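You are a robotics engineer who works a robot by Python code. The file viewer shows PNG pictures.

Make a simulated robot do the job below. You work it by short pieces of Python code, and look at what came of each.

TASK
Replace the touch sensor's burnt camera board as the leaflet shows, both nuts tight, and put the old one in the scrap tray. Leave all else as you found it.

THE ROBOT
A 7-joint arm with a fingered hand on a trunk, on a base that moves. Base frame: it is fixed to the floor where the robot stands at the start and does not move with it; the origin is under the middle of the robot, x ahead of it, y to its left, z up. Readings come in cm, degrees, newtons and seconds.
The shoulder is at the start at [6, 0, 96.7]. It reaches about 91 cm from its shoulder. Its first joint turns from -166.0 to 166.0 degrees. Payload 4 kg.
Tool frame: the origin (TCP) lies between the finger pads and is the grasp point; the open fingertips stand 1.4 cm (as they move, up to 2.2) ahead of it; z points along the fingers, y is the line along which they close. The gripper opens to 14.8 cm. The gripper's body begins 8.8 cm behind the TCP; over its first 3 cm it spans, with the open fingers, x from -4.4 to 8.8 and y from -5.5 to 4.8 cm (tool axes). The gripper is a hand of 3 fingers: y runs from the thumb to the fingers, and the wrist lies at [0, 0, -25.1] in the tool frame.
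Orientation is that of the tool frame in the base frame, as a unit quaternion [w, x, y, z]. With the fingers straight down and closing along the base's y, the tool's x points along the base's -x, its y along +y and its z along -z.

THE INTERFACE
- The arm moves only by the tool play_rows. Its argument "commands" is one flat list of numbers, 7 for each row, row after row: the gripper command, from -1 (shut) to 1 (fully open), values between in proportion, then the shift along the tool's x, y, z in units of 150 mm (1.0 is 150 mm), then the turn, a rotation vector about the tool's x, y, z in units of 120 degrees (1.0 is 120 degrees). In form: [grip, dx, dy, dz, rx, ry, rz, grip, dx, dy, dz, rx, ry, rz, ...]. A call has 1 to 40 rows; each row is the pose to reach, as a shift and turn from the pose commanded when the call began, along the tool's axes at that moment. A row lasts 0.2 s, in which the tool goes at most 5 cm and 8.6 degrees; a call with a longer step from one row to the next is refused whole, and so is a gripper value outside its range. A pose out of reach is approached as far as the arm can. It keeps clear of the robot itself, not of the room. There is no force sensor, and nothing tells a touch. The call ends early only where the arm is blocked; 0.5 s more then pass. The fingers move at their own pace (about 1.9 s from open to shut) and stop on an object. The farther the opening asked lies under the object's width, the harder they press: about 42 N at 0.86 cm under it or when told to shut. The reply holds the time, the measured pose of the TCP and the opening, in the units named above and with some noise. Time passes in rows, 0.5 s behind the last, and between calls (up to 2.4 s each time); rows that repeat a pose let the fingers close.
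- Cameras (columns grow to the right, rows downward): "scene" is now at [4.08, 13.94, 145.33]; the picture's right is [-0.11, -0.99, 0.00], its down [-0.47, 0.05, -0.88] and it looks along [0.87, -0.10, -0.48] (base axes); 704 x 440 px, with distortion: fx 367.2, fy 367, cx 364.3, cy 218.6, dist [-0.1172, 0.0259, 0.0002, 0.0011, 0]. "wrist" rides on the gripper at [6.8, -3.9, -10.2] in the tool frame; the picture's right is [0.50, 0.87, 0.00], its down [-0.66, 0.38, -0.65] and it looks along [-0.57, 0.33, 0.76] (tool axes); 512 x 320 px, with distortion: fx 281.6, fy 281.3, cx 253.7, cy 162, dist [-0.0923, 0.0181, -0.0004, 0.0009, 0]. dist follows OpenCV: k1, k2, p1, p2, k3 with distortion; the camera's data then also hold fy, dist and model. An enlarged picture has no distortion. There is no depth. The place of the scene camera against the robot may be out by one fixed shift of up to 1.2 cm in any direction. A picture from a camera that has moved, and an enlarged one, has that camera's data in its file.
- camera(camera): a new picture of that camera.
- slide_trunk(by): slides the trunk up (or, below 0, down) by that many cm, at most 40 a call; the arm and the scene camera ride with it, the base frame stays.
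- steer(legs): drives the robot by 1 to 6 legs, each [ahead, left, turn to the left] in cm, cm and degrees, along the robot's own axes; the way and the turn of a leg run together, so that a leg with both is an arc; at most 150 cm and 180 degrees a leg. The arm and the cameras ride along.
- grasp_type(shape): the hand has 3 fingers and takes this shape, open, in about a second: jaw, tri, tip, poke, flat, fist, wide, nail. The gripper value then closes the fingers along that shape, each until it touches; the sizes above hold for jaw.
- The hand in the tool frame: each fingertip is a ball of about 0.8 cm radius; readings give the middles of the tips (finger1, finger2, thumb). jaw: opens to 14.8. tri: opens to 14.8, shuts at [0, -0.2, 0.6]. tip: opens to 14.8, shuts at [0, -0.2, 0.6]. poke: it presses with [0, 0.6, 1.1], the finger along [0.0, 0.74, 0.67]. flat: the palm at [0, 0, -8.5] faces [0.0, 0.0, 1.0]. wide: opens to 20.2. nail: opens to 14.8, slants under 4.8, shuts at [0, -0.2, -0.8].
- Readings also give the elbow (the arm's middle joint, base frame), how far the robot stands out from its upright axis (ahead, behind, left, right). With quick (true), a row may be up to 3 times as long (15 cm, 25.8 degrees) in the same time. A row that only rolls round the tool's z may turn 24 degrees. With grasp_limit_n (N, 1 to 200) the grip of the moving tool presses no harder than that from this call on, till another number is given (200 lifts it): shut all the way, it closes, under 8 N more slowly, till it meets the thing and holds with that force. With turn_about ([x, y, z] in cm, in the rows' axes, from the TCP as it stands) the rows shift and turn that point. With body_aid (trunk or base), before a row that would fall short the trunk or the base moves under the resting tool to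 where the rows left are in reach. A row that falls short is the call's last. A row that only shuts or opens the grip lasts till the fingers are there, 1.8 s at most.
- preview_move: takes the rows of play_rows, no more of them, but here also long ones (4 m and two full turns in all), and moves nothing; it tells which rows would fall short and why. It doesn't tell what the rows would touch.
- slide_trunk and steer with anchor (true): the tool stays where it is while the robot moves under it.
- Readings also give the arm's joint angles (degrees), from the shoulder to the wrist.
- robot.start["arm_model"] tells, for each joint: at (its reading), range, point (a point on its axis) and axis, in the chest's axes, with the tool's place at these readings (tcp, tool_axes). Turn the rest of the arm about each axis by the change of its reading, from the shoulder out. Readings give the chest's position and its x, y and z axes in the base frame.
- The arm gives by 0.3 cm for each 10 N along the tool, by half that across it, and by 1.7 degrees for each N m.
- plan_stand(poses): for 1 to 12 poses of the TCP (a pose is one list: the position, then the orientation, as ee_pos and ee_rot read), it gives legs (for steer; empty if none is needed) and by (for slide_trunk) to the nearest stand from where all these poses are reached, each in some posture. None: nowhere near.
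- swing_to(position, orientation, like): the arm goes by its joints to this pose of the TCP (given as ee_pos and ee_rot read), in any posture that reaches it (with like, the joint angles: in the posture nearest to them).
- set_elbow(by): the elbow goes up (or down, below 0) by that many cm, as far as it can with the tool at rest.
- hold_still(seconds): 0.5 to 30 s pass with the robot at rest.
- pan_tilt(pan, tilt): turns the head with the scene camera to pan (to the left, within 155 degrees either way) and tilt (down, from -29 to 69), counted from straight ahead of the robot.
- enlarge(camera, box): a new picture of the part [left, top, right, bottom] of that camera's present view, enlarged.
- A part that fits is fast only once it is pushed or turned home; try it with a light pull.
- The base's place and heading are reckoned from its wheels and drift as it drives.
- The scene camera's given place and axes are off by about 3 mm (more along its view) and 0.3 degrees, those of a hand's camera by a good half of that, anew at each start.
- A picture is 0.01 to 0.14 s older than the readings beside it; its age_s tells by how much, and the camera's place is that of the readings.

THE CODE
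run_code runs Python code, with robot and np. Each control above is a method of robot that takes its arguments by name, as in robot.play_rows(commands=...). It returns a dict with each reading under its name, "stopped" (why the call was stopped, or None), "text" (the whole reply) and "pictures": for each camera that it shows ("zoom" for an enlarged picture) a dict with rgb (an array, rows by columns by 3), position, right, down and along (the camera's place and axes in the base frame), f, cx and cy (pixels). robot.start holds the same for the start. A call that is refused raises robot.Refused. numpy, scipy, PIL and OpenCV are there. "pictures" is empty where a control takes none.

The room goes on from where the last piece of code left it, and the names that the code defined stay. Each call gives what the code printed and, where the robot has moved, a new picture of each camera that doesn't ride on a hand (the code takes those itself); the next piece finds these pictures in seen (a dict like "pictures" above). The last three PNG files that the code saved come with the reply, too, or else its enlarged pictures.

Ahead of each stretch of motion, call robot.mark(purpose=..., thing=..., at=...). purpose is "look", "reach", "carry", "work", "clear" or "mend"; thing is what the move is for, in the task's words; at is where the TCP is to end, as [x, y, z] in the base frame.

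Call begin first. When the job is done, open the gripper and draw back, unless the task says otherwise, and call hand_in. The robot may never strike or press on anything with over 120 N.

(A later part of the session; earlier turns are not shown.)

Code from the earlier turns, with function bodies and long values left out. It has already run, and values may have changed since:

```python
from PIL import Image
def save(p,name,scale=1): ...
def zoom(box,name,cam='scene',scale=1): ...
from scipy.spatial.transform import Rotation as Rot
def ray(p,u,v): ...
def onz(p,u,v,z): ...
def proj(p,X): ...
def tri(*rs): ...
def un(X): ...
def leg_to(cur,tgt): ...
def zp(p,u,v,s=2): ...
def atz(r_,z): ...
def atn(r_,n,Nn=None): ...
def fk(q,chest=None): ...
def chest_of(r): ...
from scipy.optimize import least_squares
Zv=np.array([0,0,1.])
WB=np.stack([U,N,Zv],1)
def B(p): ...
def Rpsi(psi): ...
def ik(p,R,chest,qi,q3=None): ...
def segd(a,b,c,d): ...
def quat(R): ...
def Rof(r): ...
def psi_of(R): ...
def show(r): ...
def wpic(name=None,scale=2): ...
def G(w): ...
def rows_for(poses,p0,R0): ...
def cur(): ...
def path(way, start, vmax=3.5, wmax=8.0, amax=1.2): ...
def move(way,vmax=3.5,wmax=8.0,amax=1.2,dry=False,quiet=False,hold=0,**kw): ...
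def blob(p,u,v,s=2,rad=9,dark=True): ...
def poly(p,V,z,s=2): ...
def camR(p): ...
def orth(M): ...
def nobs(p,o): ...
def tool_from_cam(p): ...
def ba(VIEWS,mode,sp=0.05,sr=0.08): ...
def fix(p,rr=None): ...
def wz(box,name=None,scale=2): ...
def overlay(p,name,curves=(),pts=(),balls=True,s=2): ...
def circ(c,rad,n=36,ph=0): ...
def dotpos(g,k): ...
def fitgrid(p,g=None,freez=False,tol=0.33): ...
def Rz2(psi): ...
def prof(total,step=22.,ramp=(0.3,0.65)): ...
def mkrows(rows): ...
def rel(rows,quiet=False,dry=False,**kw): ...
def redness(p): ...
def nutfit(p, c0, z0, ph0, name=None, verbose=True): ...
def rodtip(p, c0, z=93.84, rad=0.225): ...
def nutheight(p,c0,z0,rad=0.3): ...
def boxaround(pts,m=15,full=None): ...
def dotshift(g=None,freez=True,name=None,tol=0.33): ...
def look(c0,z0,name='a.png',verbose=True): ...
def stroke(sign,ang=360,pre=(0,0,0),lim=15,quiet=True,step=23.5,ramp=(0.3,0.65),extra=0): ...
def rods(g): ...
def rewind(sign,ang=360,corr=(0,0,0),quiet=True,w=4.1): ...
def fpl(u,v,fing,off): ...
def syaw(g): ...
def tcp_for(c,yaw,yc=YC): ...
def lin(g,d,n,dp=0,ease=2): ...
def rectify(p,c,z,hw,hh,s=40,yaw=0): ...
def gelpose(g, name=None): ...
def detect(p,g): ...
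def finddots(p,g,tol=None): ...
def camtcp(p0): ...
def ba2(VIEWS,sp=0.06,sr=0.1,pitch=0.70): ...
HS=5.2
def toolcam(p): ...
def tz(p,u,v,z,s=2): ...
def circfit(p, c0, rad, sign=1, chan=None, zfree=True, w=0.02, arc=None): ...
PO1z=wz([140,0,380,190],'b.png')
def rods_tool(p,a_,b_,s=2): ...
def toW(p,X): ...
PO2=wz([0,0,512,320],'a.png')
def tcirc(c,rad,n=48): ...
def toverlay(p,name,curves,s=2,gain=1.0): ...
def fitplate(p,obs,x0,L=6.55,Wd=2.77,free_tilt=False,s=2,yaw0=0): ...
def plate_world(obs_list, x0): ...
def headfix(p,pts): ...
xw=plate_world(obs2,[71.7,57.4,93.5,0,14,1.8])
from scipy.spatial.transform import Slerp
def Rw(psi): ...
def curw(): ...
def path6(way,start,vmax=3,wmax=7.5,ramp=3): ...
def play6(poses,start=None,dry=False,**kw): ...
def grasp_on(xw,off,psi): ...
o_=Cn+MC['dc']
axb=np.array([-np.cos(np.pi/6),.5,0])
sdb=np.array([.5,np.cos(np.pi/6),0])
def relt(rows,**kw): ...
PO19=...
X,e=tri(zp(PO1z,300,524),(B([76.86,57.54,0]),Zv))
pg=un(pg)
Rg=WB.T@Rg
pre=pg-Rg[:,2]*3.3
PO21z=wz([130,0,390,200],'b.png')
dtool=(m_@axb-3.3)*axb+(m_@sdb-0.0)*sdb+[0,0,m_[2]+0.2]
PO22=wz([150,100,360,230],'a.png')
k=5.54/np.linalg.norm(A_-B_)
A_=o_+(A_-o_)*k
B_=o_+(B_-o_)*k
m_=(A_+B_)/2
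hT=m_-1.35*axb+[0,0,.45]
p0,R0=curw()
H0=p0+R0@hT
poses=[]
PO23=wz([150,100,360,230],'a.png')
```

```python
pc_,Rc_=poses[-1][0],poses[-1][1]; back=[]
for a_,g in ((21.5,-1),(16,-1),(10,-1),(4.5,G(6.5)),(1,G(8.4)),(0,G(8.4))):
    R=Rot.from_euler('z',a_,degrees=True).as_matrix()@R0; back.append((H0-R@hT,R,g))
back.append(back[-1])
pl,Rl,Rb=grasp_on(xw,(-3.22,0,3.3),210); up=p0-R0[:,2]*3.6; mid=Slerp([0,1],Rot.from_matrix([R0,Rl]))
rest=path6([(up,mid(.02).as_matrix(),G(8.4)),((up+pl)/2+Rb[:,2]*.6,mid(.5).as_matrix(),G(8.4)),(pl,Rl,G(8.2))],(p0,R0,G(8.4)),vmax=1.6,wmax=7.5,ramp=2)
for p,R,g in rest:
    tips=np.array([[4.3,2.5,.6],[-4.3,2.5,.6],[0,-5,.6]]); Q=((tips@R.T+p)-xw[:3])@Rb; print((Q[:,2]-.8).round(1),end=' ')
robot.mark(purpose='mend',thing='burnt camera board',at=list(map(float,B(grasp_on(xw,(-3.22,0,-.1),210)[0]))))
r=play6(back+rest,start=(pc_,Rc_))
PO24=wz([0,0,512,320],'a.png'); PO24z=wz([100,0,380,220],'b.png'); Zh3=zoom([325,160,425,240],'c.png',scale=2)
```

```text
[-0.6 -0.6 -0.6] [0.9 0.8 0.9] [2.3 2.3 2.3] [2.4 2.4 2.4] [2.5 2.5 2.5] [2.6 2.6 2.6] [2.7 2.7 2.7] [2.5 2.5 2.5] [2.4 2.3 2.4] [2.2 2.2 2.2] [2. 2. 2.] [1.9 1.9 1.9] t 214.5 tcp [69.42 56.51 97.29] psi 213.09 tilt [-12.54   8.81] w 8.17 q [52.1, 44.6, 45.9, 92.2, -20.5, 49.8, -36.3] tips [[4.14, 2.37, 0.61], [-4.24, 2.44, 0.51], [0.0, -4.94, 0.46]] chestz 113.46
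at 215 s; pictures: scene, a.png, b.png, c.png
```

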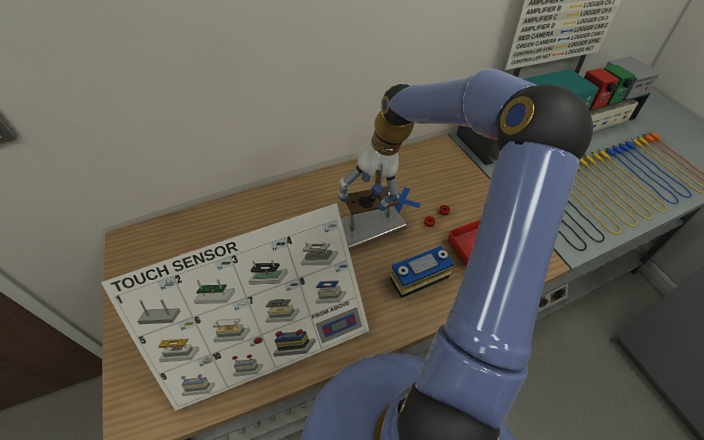

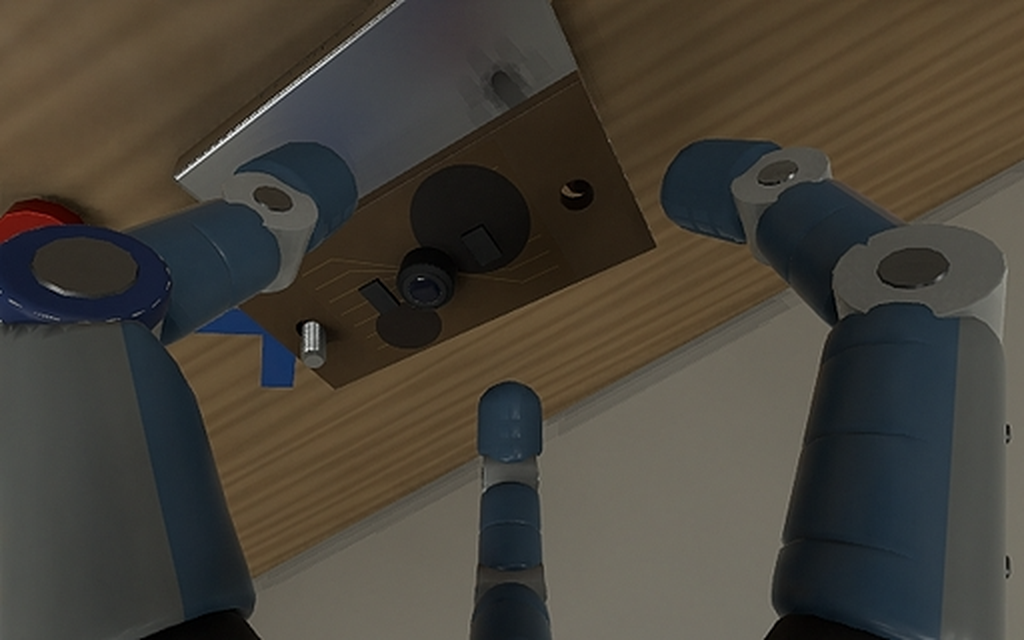

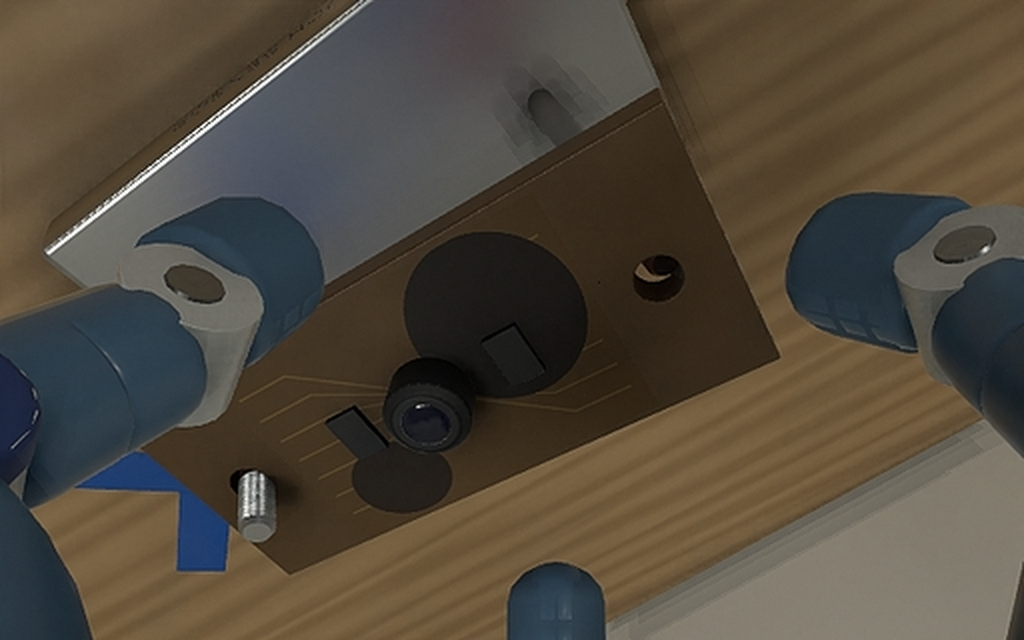

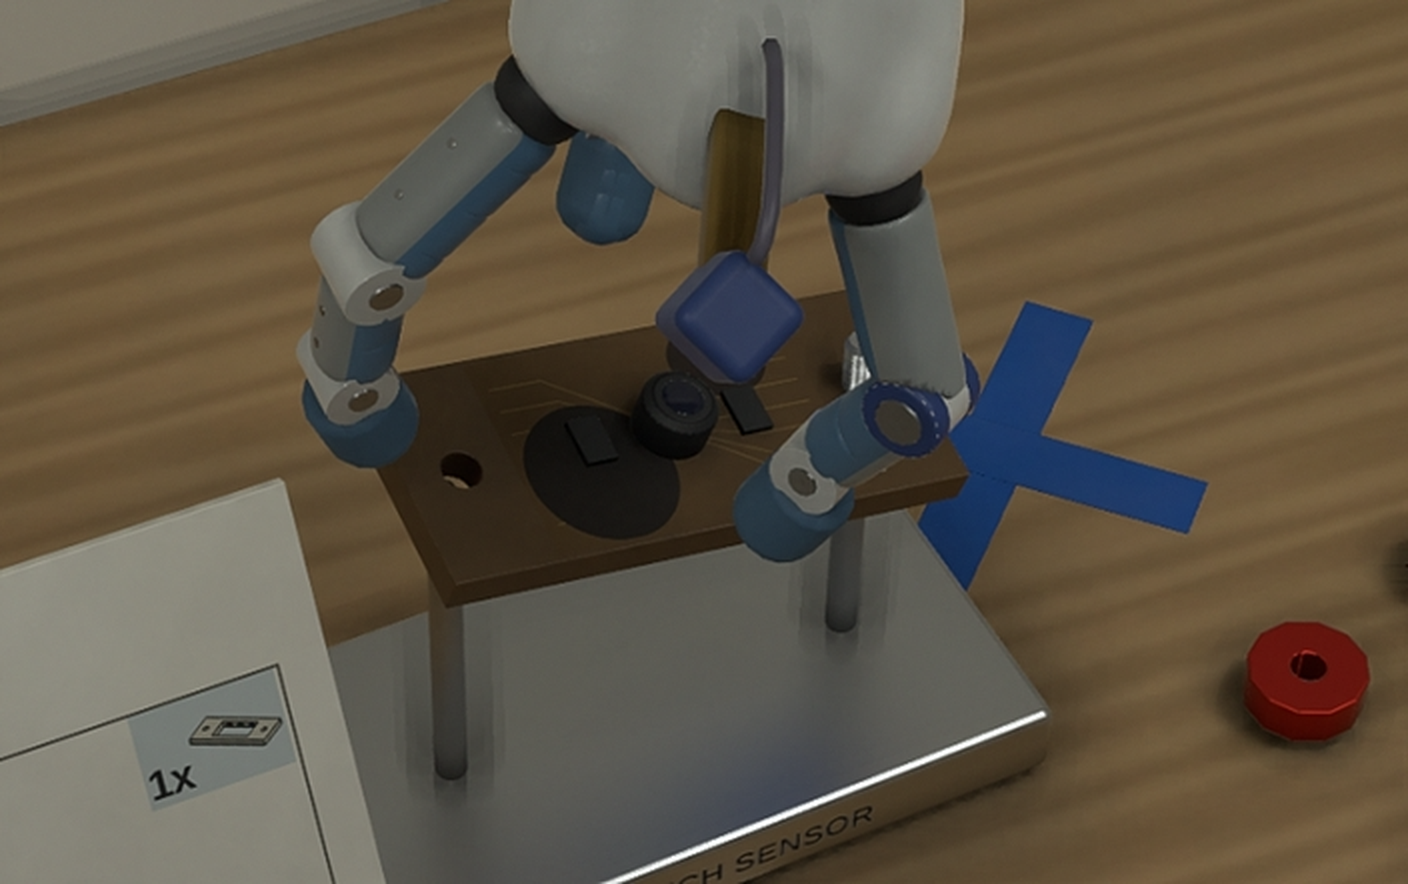

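```python
xb_=fitplate(PO24z,{(1,-1):(663,102),(1,1):(780,357),(-1,1):(291,575),'hL':(659,278),'hR':(252,485)},[-2.8,-1.6,3.3],free_tilt=True,yaw0=30)
zz=wz([265,80,312,114],'a.png'); toverlay(zz,'a.png',[],gain=2.5)
zz2=wz([130,148,182,190],'b.png'); toverlay(zz2,'b.png',[],gain=2.5)
print('tipR',un(atz(zp(PO24z,259,532),94.0)),'footL',un(atz(zp(PO24z,540,102),84.39)))
Rbt=Rot.from_euler('xyz',[xb_[4],xb_[5],xb_[3]],degrees=True).as_matrix()
for sgn in (1,-1): print(toW(PO24z,xb_[:3]+Rbt@[sgn*HS,0,0]),toW(PO24z,xb_[:3]+Rbt@[sgn*HS,0,.9]))
```

```text
plate [-2.66 -1.39  3.23 29.69 -0.71  0.34] res [-0.23 -0.01 -0.15  0.07 -0.02 -0.07  0.45 -0.05 -0.04  0.05]
tipR [76.57 57.73 94.  ] footL [66.23 57.2  84.39]
[66.57 56.97 94.7 ] [66.37 57.12 93.83]
[76.7  57.64 92.43] [76.5  57.78 91.56]
at 215 s; pictures: a.png, b.png
```

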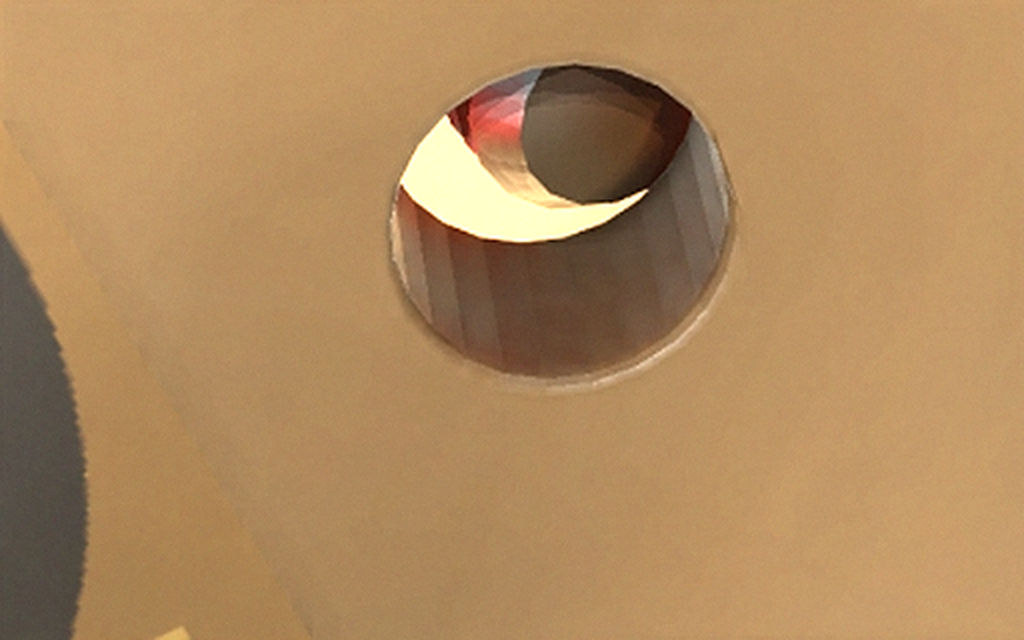

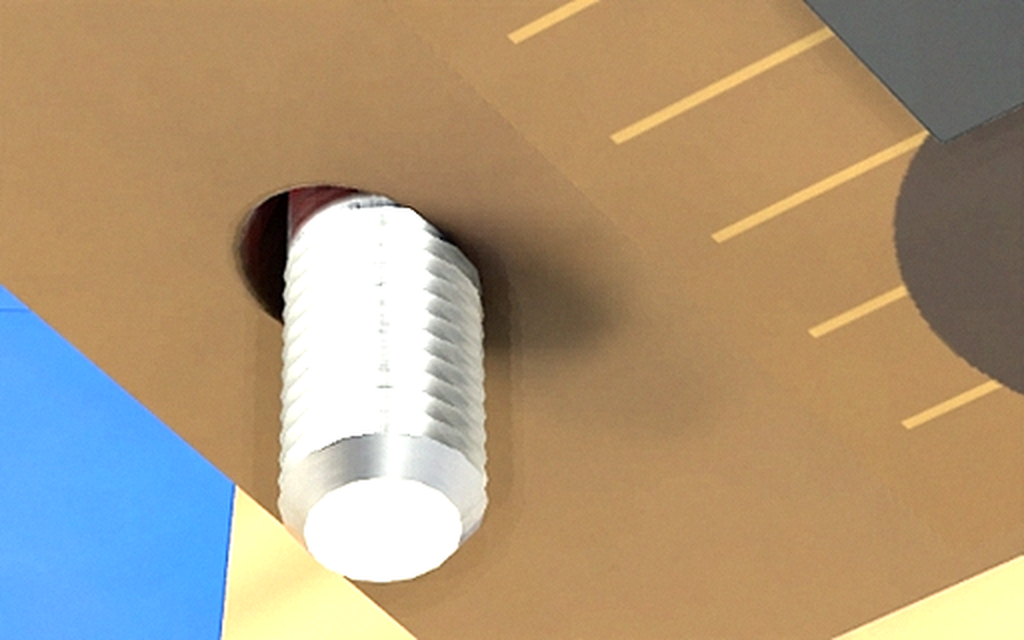

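```python
p0,R0=un(PO24z['t']),WB.T@PO24z['R']
want=np.array([-2.79,-1.61,-.15]); dtool=xb_[:3]-want; print(dtool)
CP=(p0,R0)
def chain(poses,**kw):
    global CP
    r=play6(poses,start=CP,**kw); CP=(poses[-1][0],poses[-1][1]); return r
r=chain([(p0+R0@dtool*k,R0,G(8.0)) for k in (.15,.45,.75,.93,1)])
r=chain([(*CP,-1)]*5,grasp_limit_n=20)
hRt=want+Rbt@[-HS,0,.45]; hLt=want+Rbt@[HS,0,.45]; pG,RG_=CP; H0=pG+RG_@hRt
RLn=np.array([66.22,57.2]); RRn=np.array([76.58,57.72]); yawn=np.degrees(np.arctan2(*(RRn-RLn)[::-1])); print(yawn,H0)
Rlev=Rw(180+yawn)@Rbt.T; sl=Slerp([0,1],Rot.from_matrix([RG_,Rlev]))
def lev(k,dz=0): R=sl(k).as_matrix(); return (H0+[0,0,dz]-R@hRt,R,-1)
for k in (0,.4,1): print(lev(k)[0]+lev(k)[1]@hLt)
r=chain([lev(k) for k in (.06,.16,.27,.35,.4)])
PO25=wz([0,0,512,320],'a.png'); Zh3=zoom([325,160,425,240],'c.png',scale=2)
```

```text
[0.13 0.22 3.38]
t 215.8 tcp [68.42 57.05 94.14] psi 212.96 tilt [-12.62   8.91] w 8.09 q [50.3, 48.3, 45.2, 92.6, -24.0, 46.3, -33.4] tips [[4.14, 2.37, 0.61], [-4.24, 2.44, 0.51], [-0.02, -4.83, 0.51]] chestz 113.54  
t 217.6 tcp [68.35 57.   94.05] psi 212.96 tilt [-12.62   8.75] w 6.17 q [50.2, 48.3, 45.2, 92.7, -24.0, 46.3, -33.3] tips [[3.24, 1.82, 0.51], [-3.17, 2.04, 0.52], [-0.09, -3.8, 0.52]] chestz 113.54  
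2.873438497593503 [76.6  57.71 91.99]
[66.47 57.05 94.26]
[66.31 57.15 93.37]
[66.21 57.19 91.99]
t 219.1 tcp [68.03 57.04 93.15] psi 213.17 tilt [-7.68  4.62] w 5.55 q [43.7, 48.4, 40.9, 90.0, -27.3, 50.0, -29.1] tips [[2.38, 1.43, 0.28], [-2.61, 1.81, 0.43], [0.04, -3.57, 0.39]] chestz 113.42
at 219 s; pictures: scene, a.png, c.png
```

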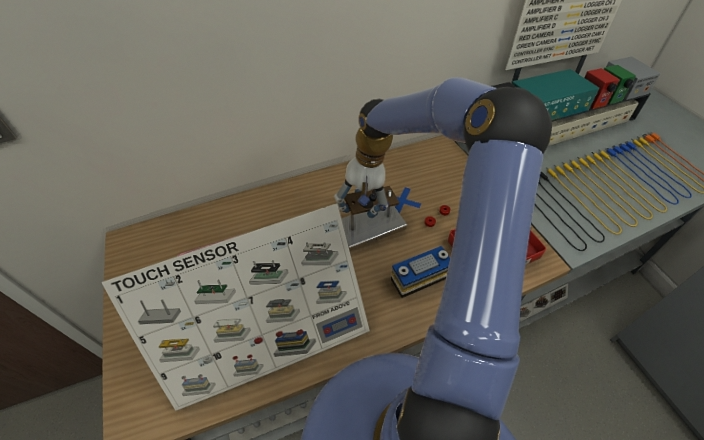

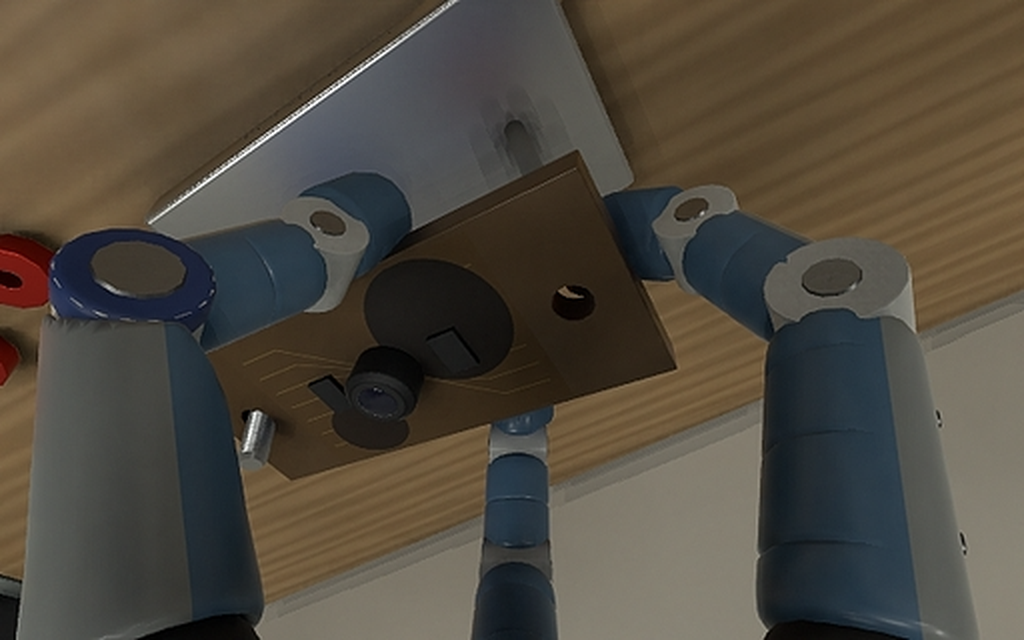

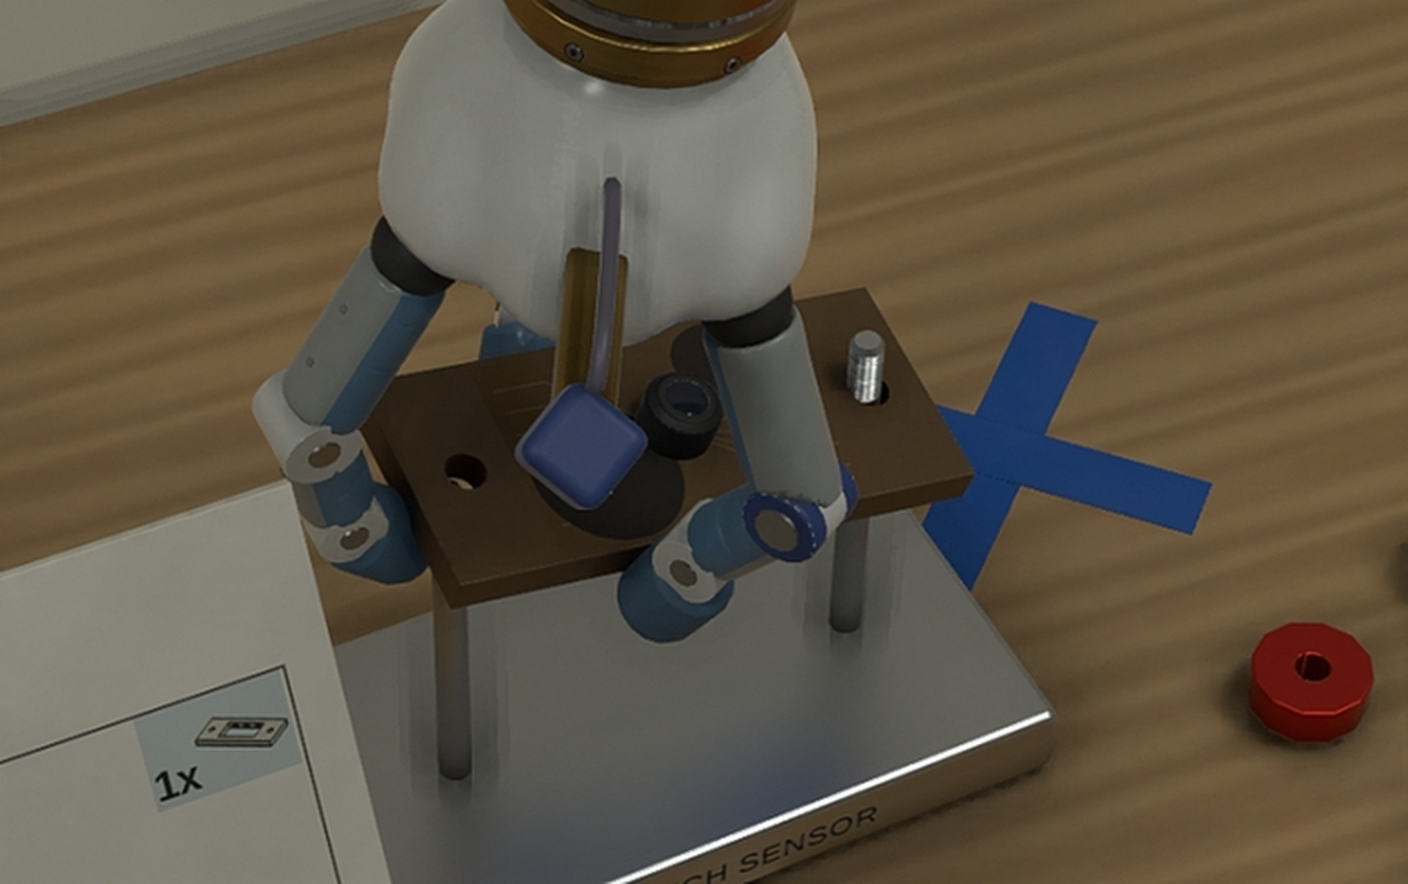

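```python
def defl(p,cmd):
    return un(p['t'])-cmd[0],np.degrees(Rot.from_matrix((WB.T@p['R'])@cmd[1].T).as_rotvec())
print('swing',defl(PO23,(pc_,Rc_))); print('press',defl(PO25,CP))
xb2=fitplate(PO25,{(1,-1):(580,166),(1,1):(677,368),(-1,1):(291,479),'hL':(573,302)},[-2.8,-1.6,-.8],free_tilt=True,yaw0=30)
PO26=wz([0,0,512,320],'a.png')
print(robot.preview_move(commands=[-1,0,0,0,0,0,0])['text'],r['ee_pos'])
# rod outline at the thread's start
im=PO2['rgb']; Image.fromarray(np.clip(im[95:160,295:375]*1.6,0,255).astype(np.uint8)).resize((960,780),Image.BICUBIC).save('b.png')
```

```text
swing (array([0.45, 0.24, 0.22]), array([ 0.12,  0.13, -2.4 ]))
press (array([-0.27, -0.2 , -0.23]), array([-0.45,  0.23,  0.38]))
plate [-3.08 -1.76 -0.98 30.17 -4.61  4.93] res [-0.6   0.02 -0.25  0.05 -0.19 -0.09  1.08 -0.  ]
every row is in reach
fingertips at the last pose, as now bent (base frame): [[80.6, -32.4, 93.6], [85.1, -34.6, 93.2], [80.2, -37.9, 92.6]] [81.71, -34.72, 93.15]
at 219 s; pictures: scene, a.png, b.png
```

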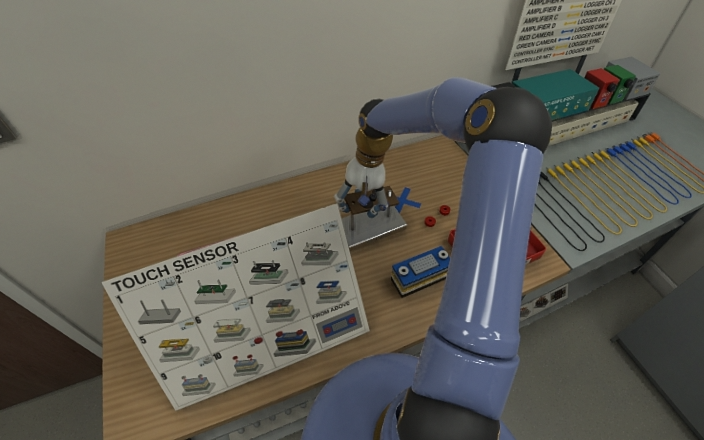

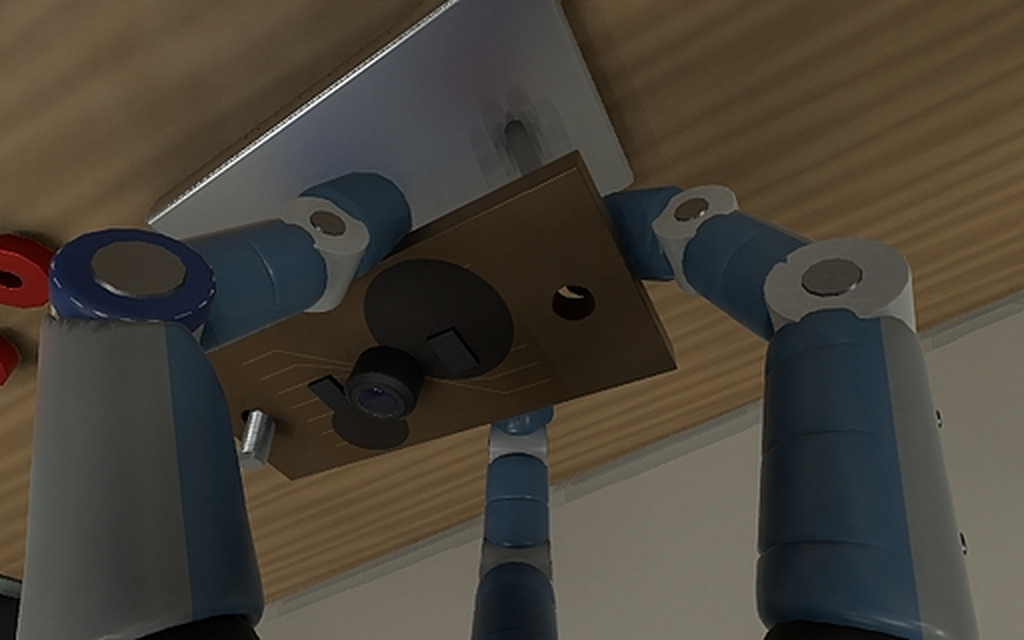

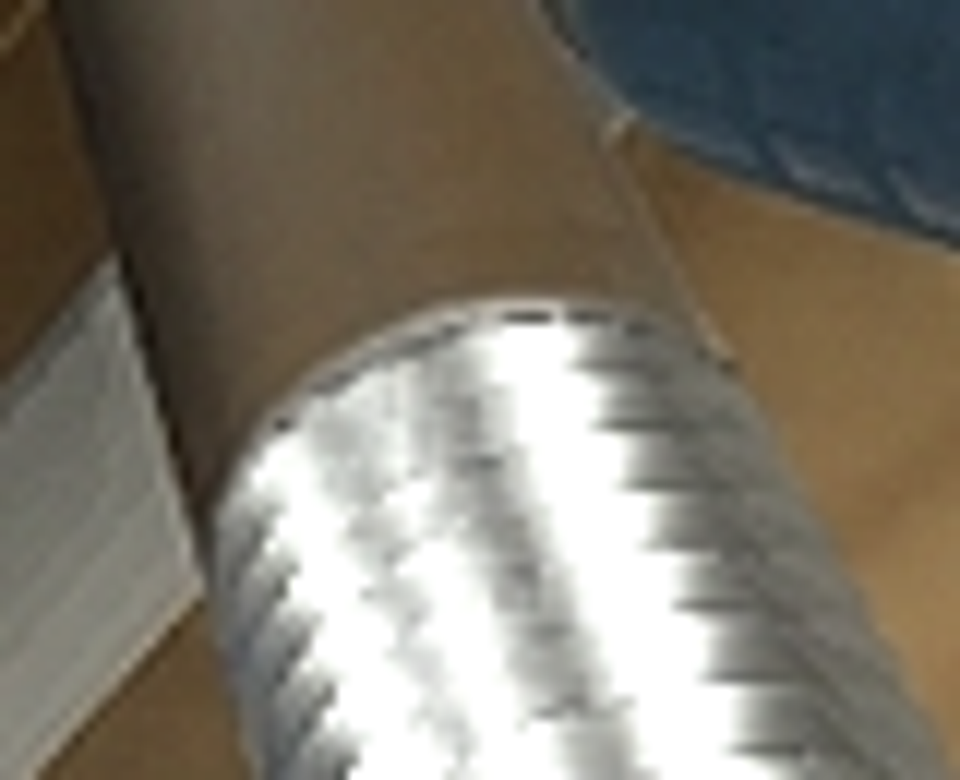

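```python
pS,RS=CP; Hc=np.array([76.6,57.72,92.0])
def swing(a_,dz): Q=Rot.from_euler('z',a_,degrees=True).as_matrix(); return (Hc+Q@(pS-Hc)+[0,0,dz],Q@RS,-1)
r=chain([swing(a_,dz) for a_,dz in((.3,.12),(1,.26),(2.2,.36),(4,.4),(6,.4),(7.5,.4),(8,.4))])
PO27=wz([0,0,512,320],'a.png'); Zh4=zoom([325,160,425,240],'c.png',scale=2); print(defl(PO27,CP))
```

```text
t 220.9 tcp [68.13 55.92 93.4 ] psi 220.88 tilt [-8.58  3.13] w 5.48 q [45.9, 48.6, 43.0, 90.8, -27.8, 51.9, -36.7] tips [[2.28, 1.32, 0.39], [-2.85, 1.44, 0.42], [0.03, -3.54, 0.54]] chestz 113.45  
(array([-0.32, -0.17, -0.38]), array([-0.77,  0.55,  0.1 ]))
at 221 s; pictures: scene, a.png, c.png
```

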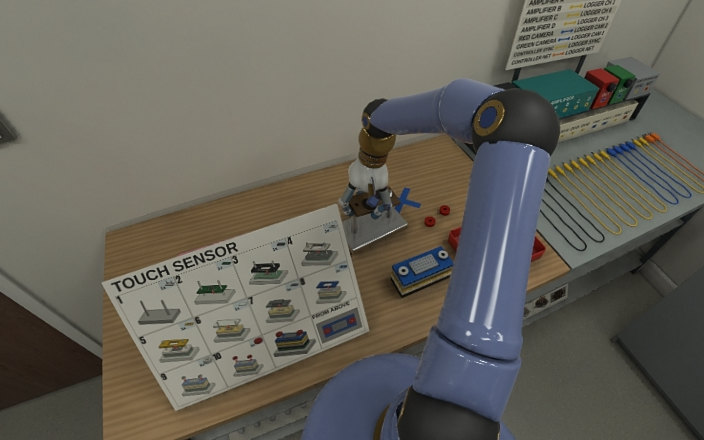

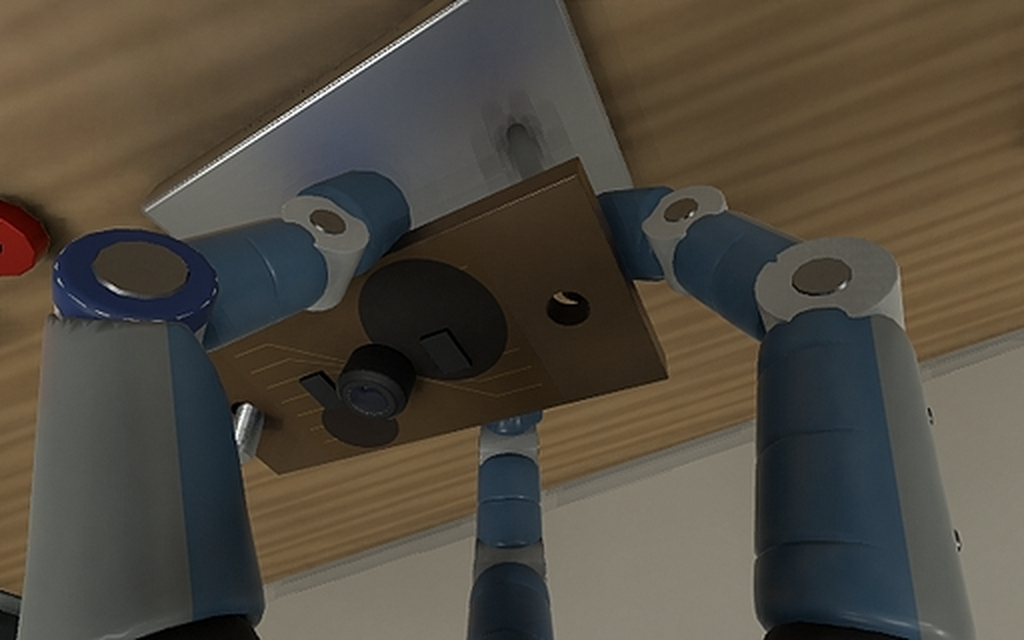

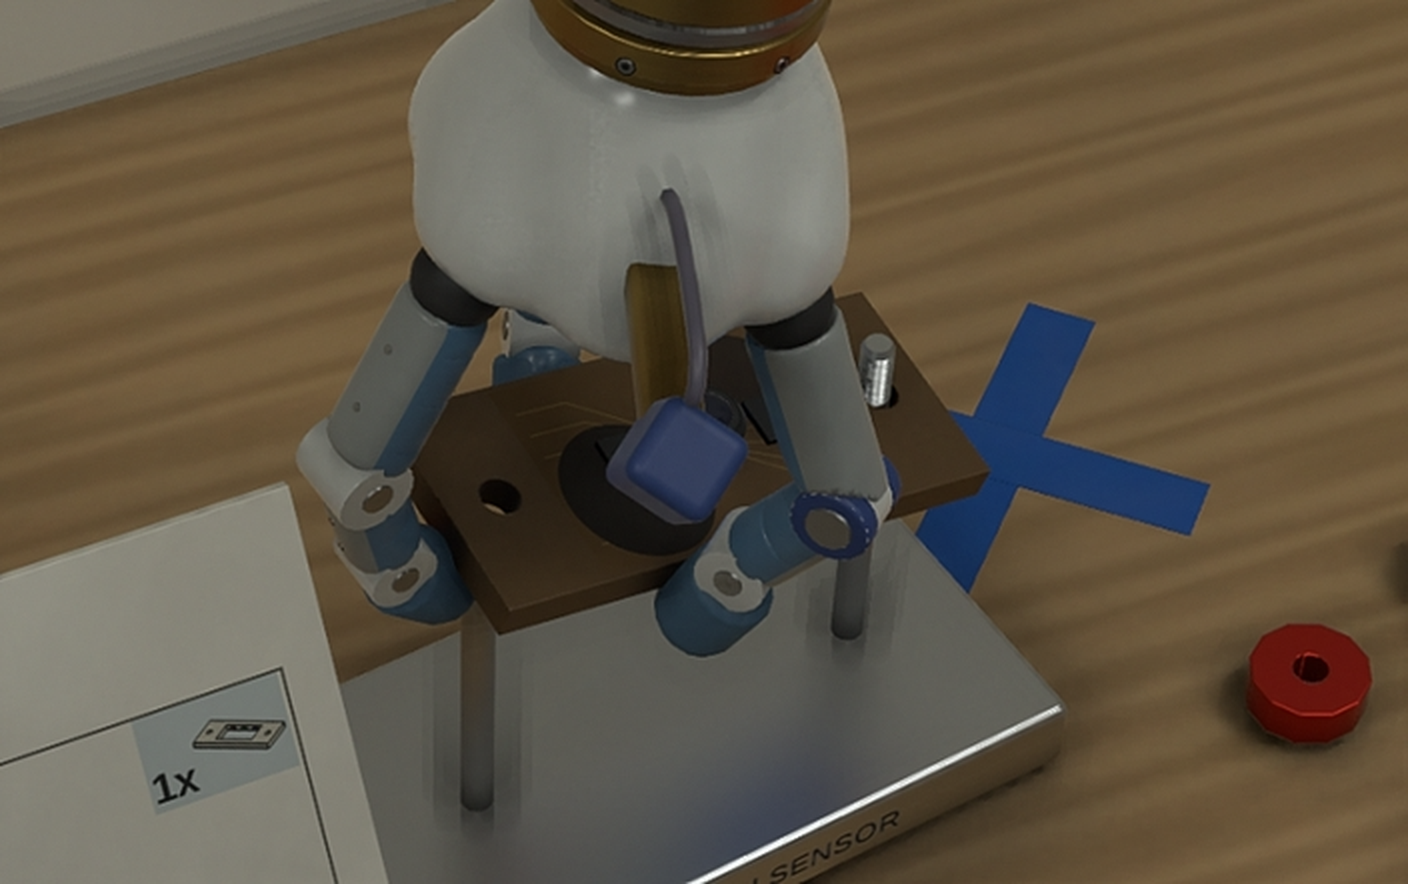

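```python
zz=wz([258,135,310,172],'a.png'); toverlay(zz,'a.png',[],gain=2.5)
pz=wz([60,0,360,250],'b.png')
Zh5=zoom([340,205,420,255],'c.png',scale=2)
```

```text
at 221 s; pictures: a.png, b.png, c.png
```

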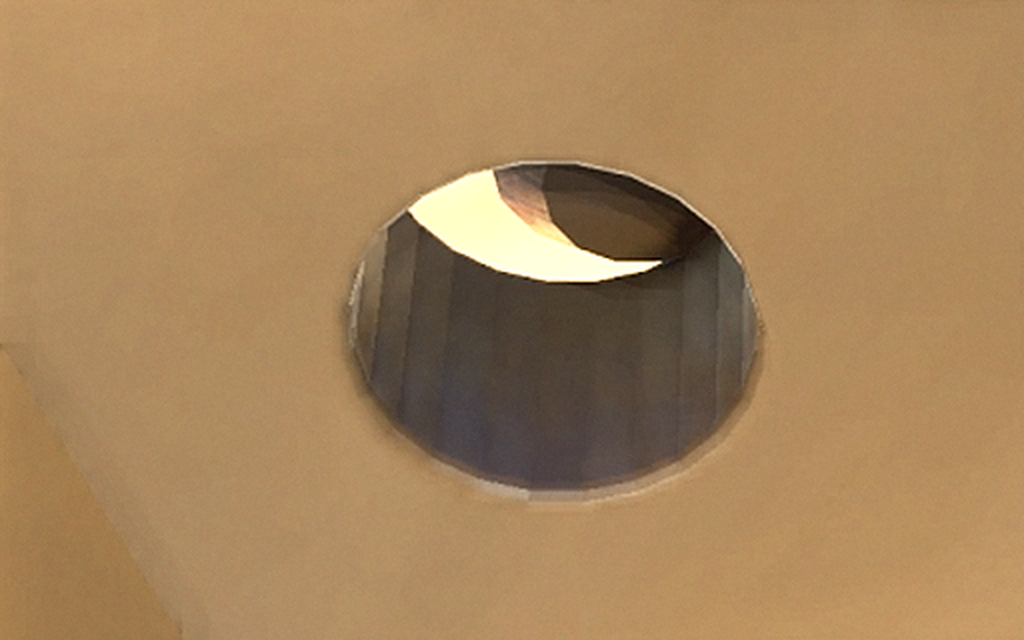

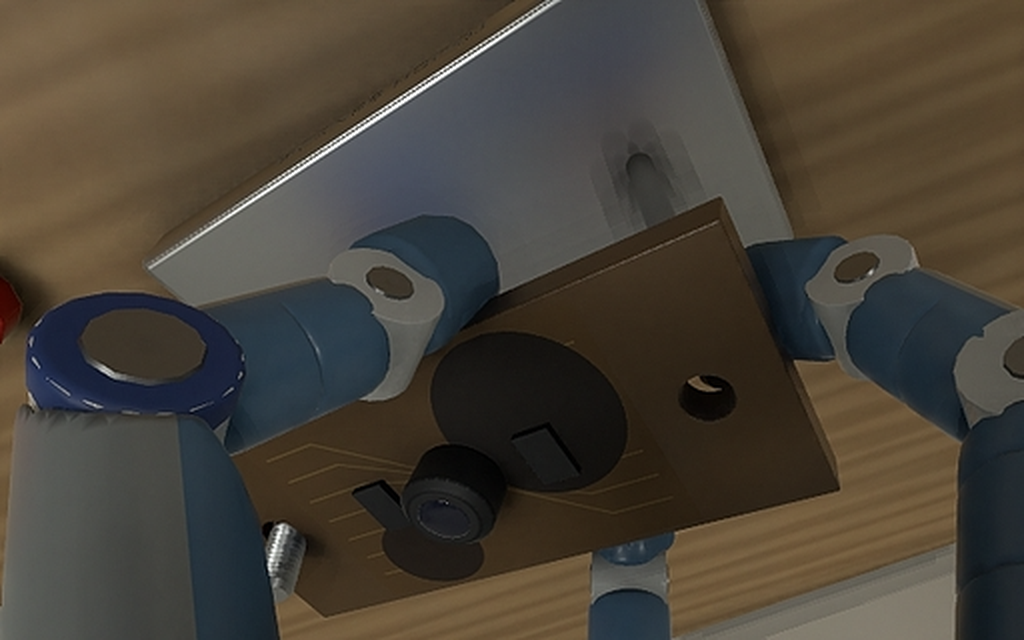

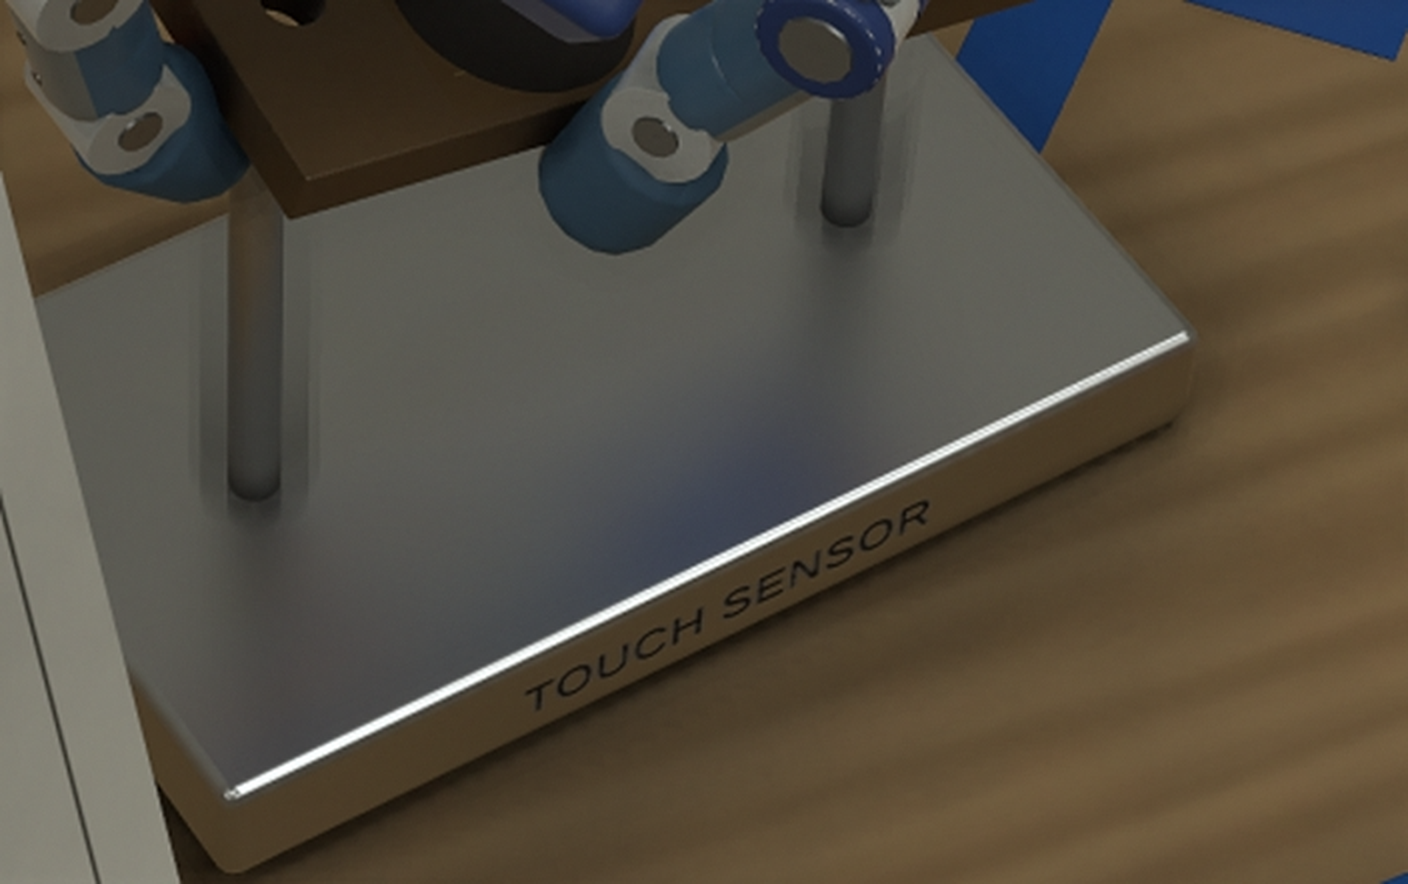

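```python
zB=zz; zA=dict(robot.enlarge(camera='wrist',box=[265,80,312,114])['pictures']['zoom'])
xb3=fitplate(pz,{(1,-1):(724,219),(1,1):(838,489),(-1,1):(325,616),'hL':(708,398)},[-3,-1.7,-1],free_tilt=True,yaw0=30)
def Rpl(x): return Rot.from_euler('xyz',[x[4],x[5],x[3]],degrees=True).as_matrix()
data=[(zA,xb_,PO24z['R'],[(392,225),(731,215),(575,63),(553,380),(447,117),(690,115),(420,310),(690,315)],[(400,185),(440,225),(520,243),(590,228),(648,190),(690,115)],[(541,70),(524,110),(523,150),(545,185),(600,203),(635,195)]),
      (zB,xb3,pz['R'],[(352,320),(760,330),(545,160),(555,490),(410,210),(720,230),(400,425),(715,430)],[(410,210),(450,248),(500,272),(560,282),(620,277),(662,262),(720,230)],[(545,170),(543,200),(556,228),(580,247),(620,260),(655,261)])]
def cres(p,pts,c,nrm,rad):
    out=[]
    for u,v in pts:
        o,d=ray(toolcam(p),(u+.5)/2-.5,(v+.5)/2-.5); X=o+d*((c-o)@nrm)/(d@nrm); out.append(np.linalg.norm(X-c)-rad)
    return out
rodb=Rpl(xb_).T@(PO24z['R'].T@np.array([0,0,-1.])); print('rod dir in board frame',rodb)
def f(x):
    res=[]
    for i,(p,xb,Rt,top,bot,tip) in enumerate(data):
        R=Rpl(xb); c0=xb[:3]+R@[HS,0,0]; c=c0+x[5+3*i:8+3*i]; cb=c+R[:,2]*x[4]
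        res+=cres(p,top,c,R[:,2],x[3])+cres(p,bot,cb,R[:,2],x[3])+cres(p,tip,cb+R@x[:3],R@rodb,0.3)+list(x[5+3*i:8+3*i]*.1)
    return res
s=least_squares(f,np.r_[.2,.1,-.1,.48,.9,np.zeros(6)]); print('tip rel. to hole bottom (left, back, down)',s.x[:3],'hole r, thickness',s.x[3:5],s.x[5:],np.abs(s.fun).max())
```

```text
plate [-3.2  -1.91 -0.88 32.42 -6.21  5.53] res [-0.79  0.43  0.1   0.24 -0.34 -0.11  1.08 -0.66]
rod dir in board frame [-0.22 -0.18  0.96]
tip rel. to hole bottom (left, back, down) [ 0.21  0.09 -0.16] hole r, thickness [0.47 0.85] [-0.03  0.   -0.   -0.03 -0.03 -0.03] 0.01595659741341232
at 221 s; pictures: 348_zoom.png
```

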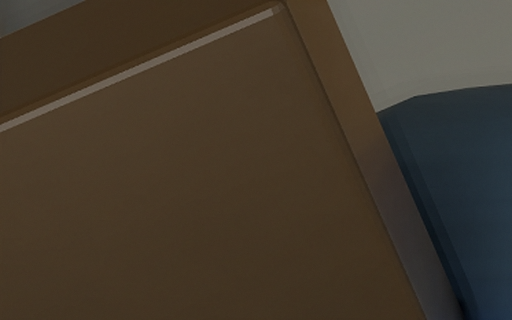

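```python
poses=[swing(a_,dz) for a_,dz in((7.2,.4),(5,.4),(2,.4),(-1,.4),(-3,.4),(-3.8,.3),(-3.4,0),(-2.4,-.2))]
pE,RE,_=poses[-1]
poses+=[(pE,RE,G(9.5))]
r=chain(poses); print(defl(wz([0,0,512,320],'a.png'),CP))
Zh6=zoom([325,160,425,250],'c.png',scale=2)
```

```text
t 223.8 tcp [68.31 57.55 93.25] psi 210.40 tilt [-7.42  5.29] w 9.42 q [42.9, 48.1, 39.6, 89.5, -26.4, 49.3, -27.3] tips [[4.79, 2.8, 0.58], [-4.97, 2.79, 0.45], [0.03, -5.57, 0.63]] chestz 113.46  
(array([ 0.02, -0.04,  0.07]), array([-0.04,  0.21,  0.04]))
at 224 s; pictures: scene, a.png, c.png
```

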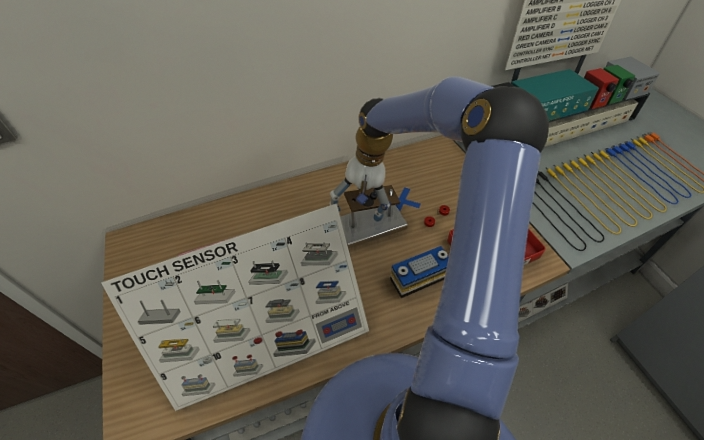

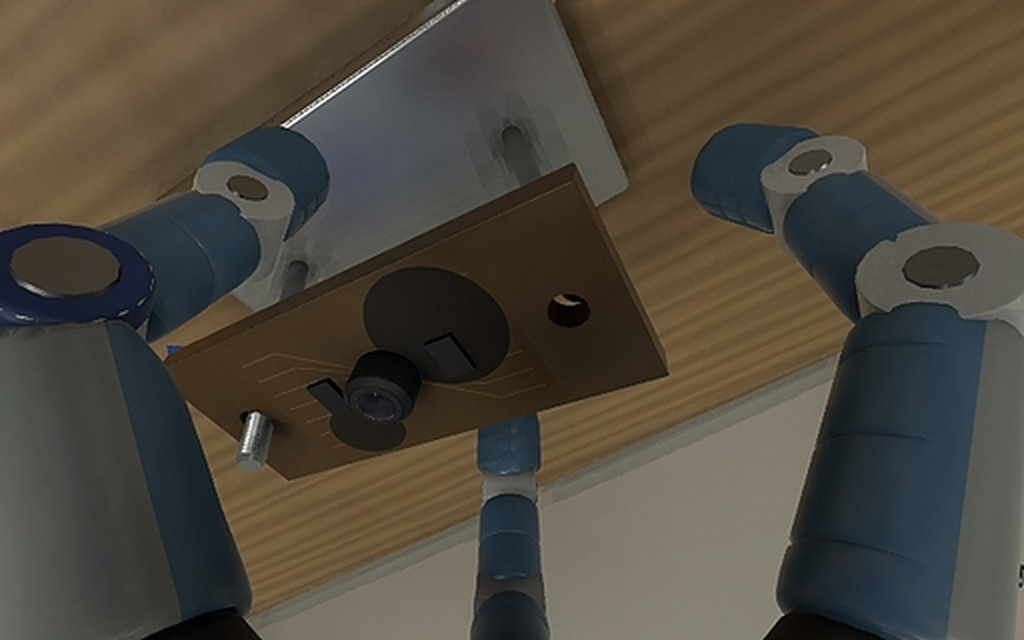

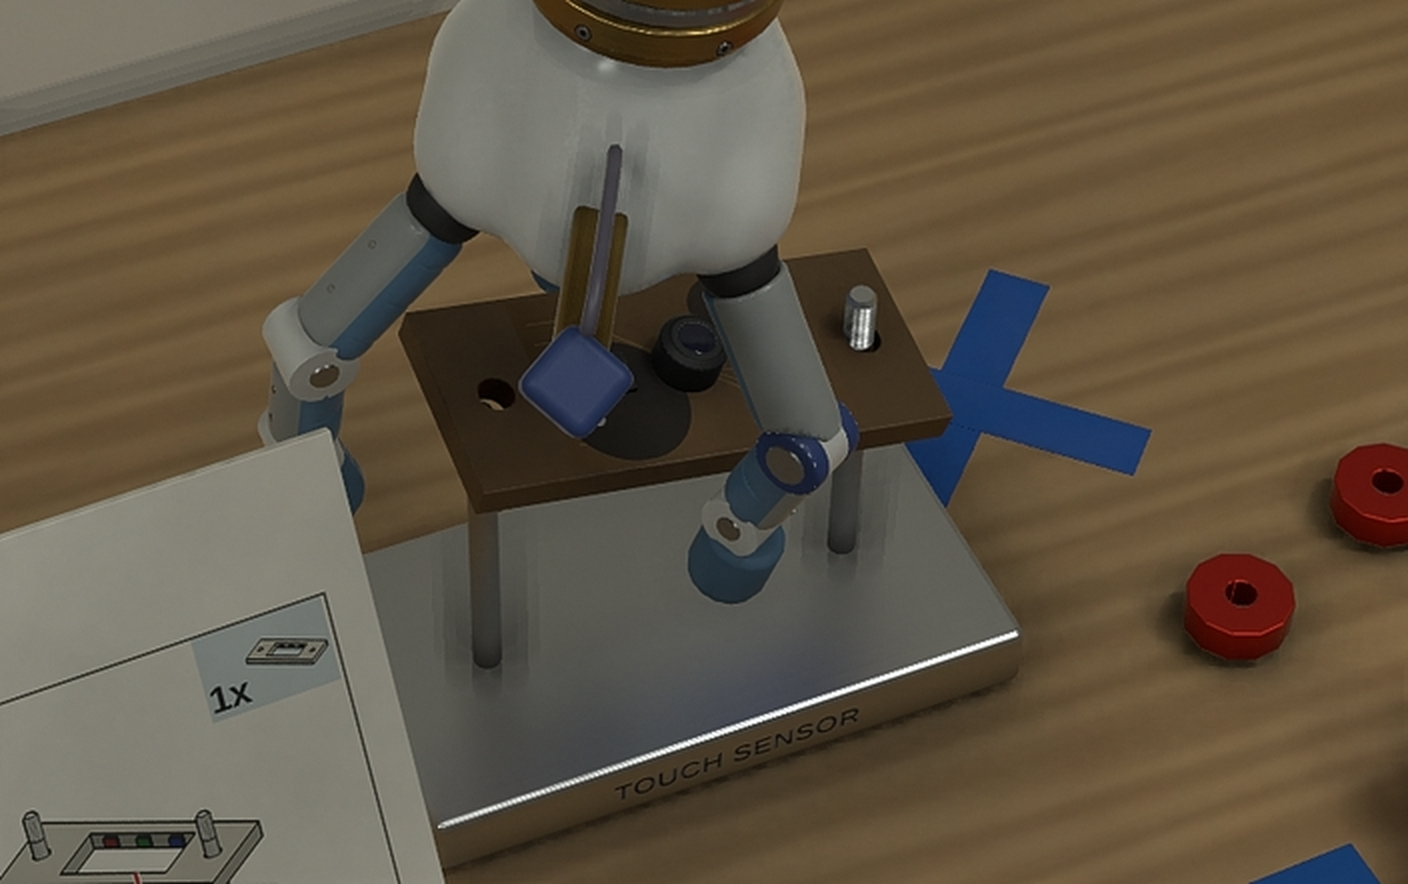

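```python
import inspect
zoom([325,160,425,250],'c.png',scale=2)
```

```text
at 224 s; pictures: c.png
```

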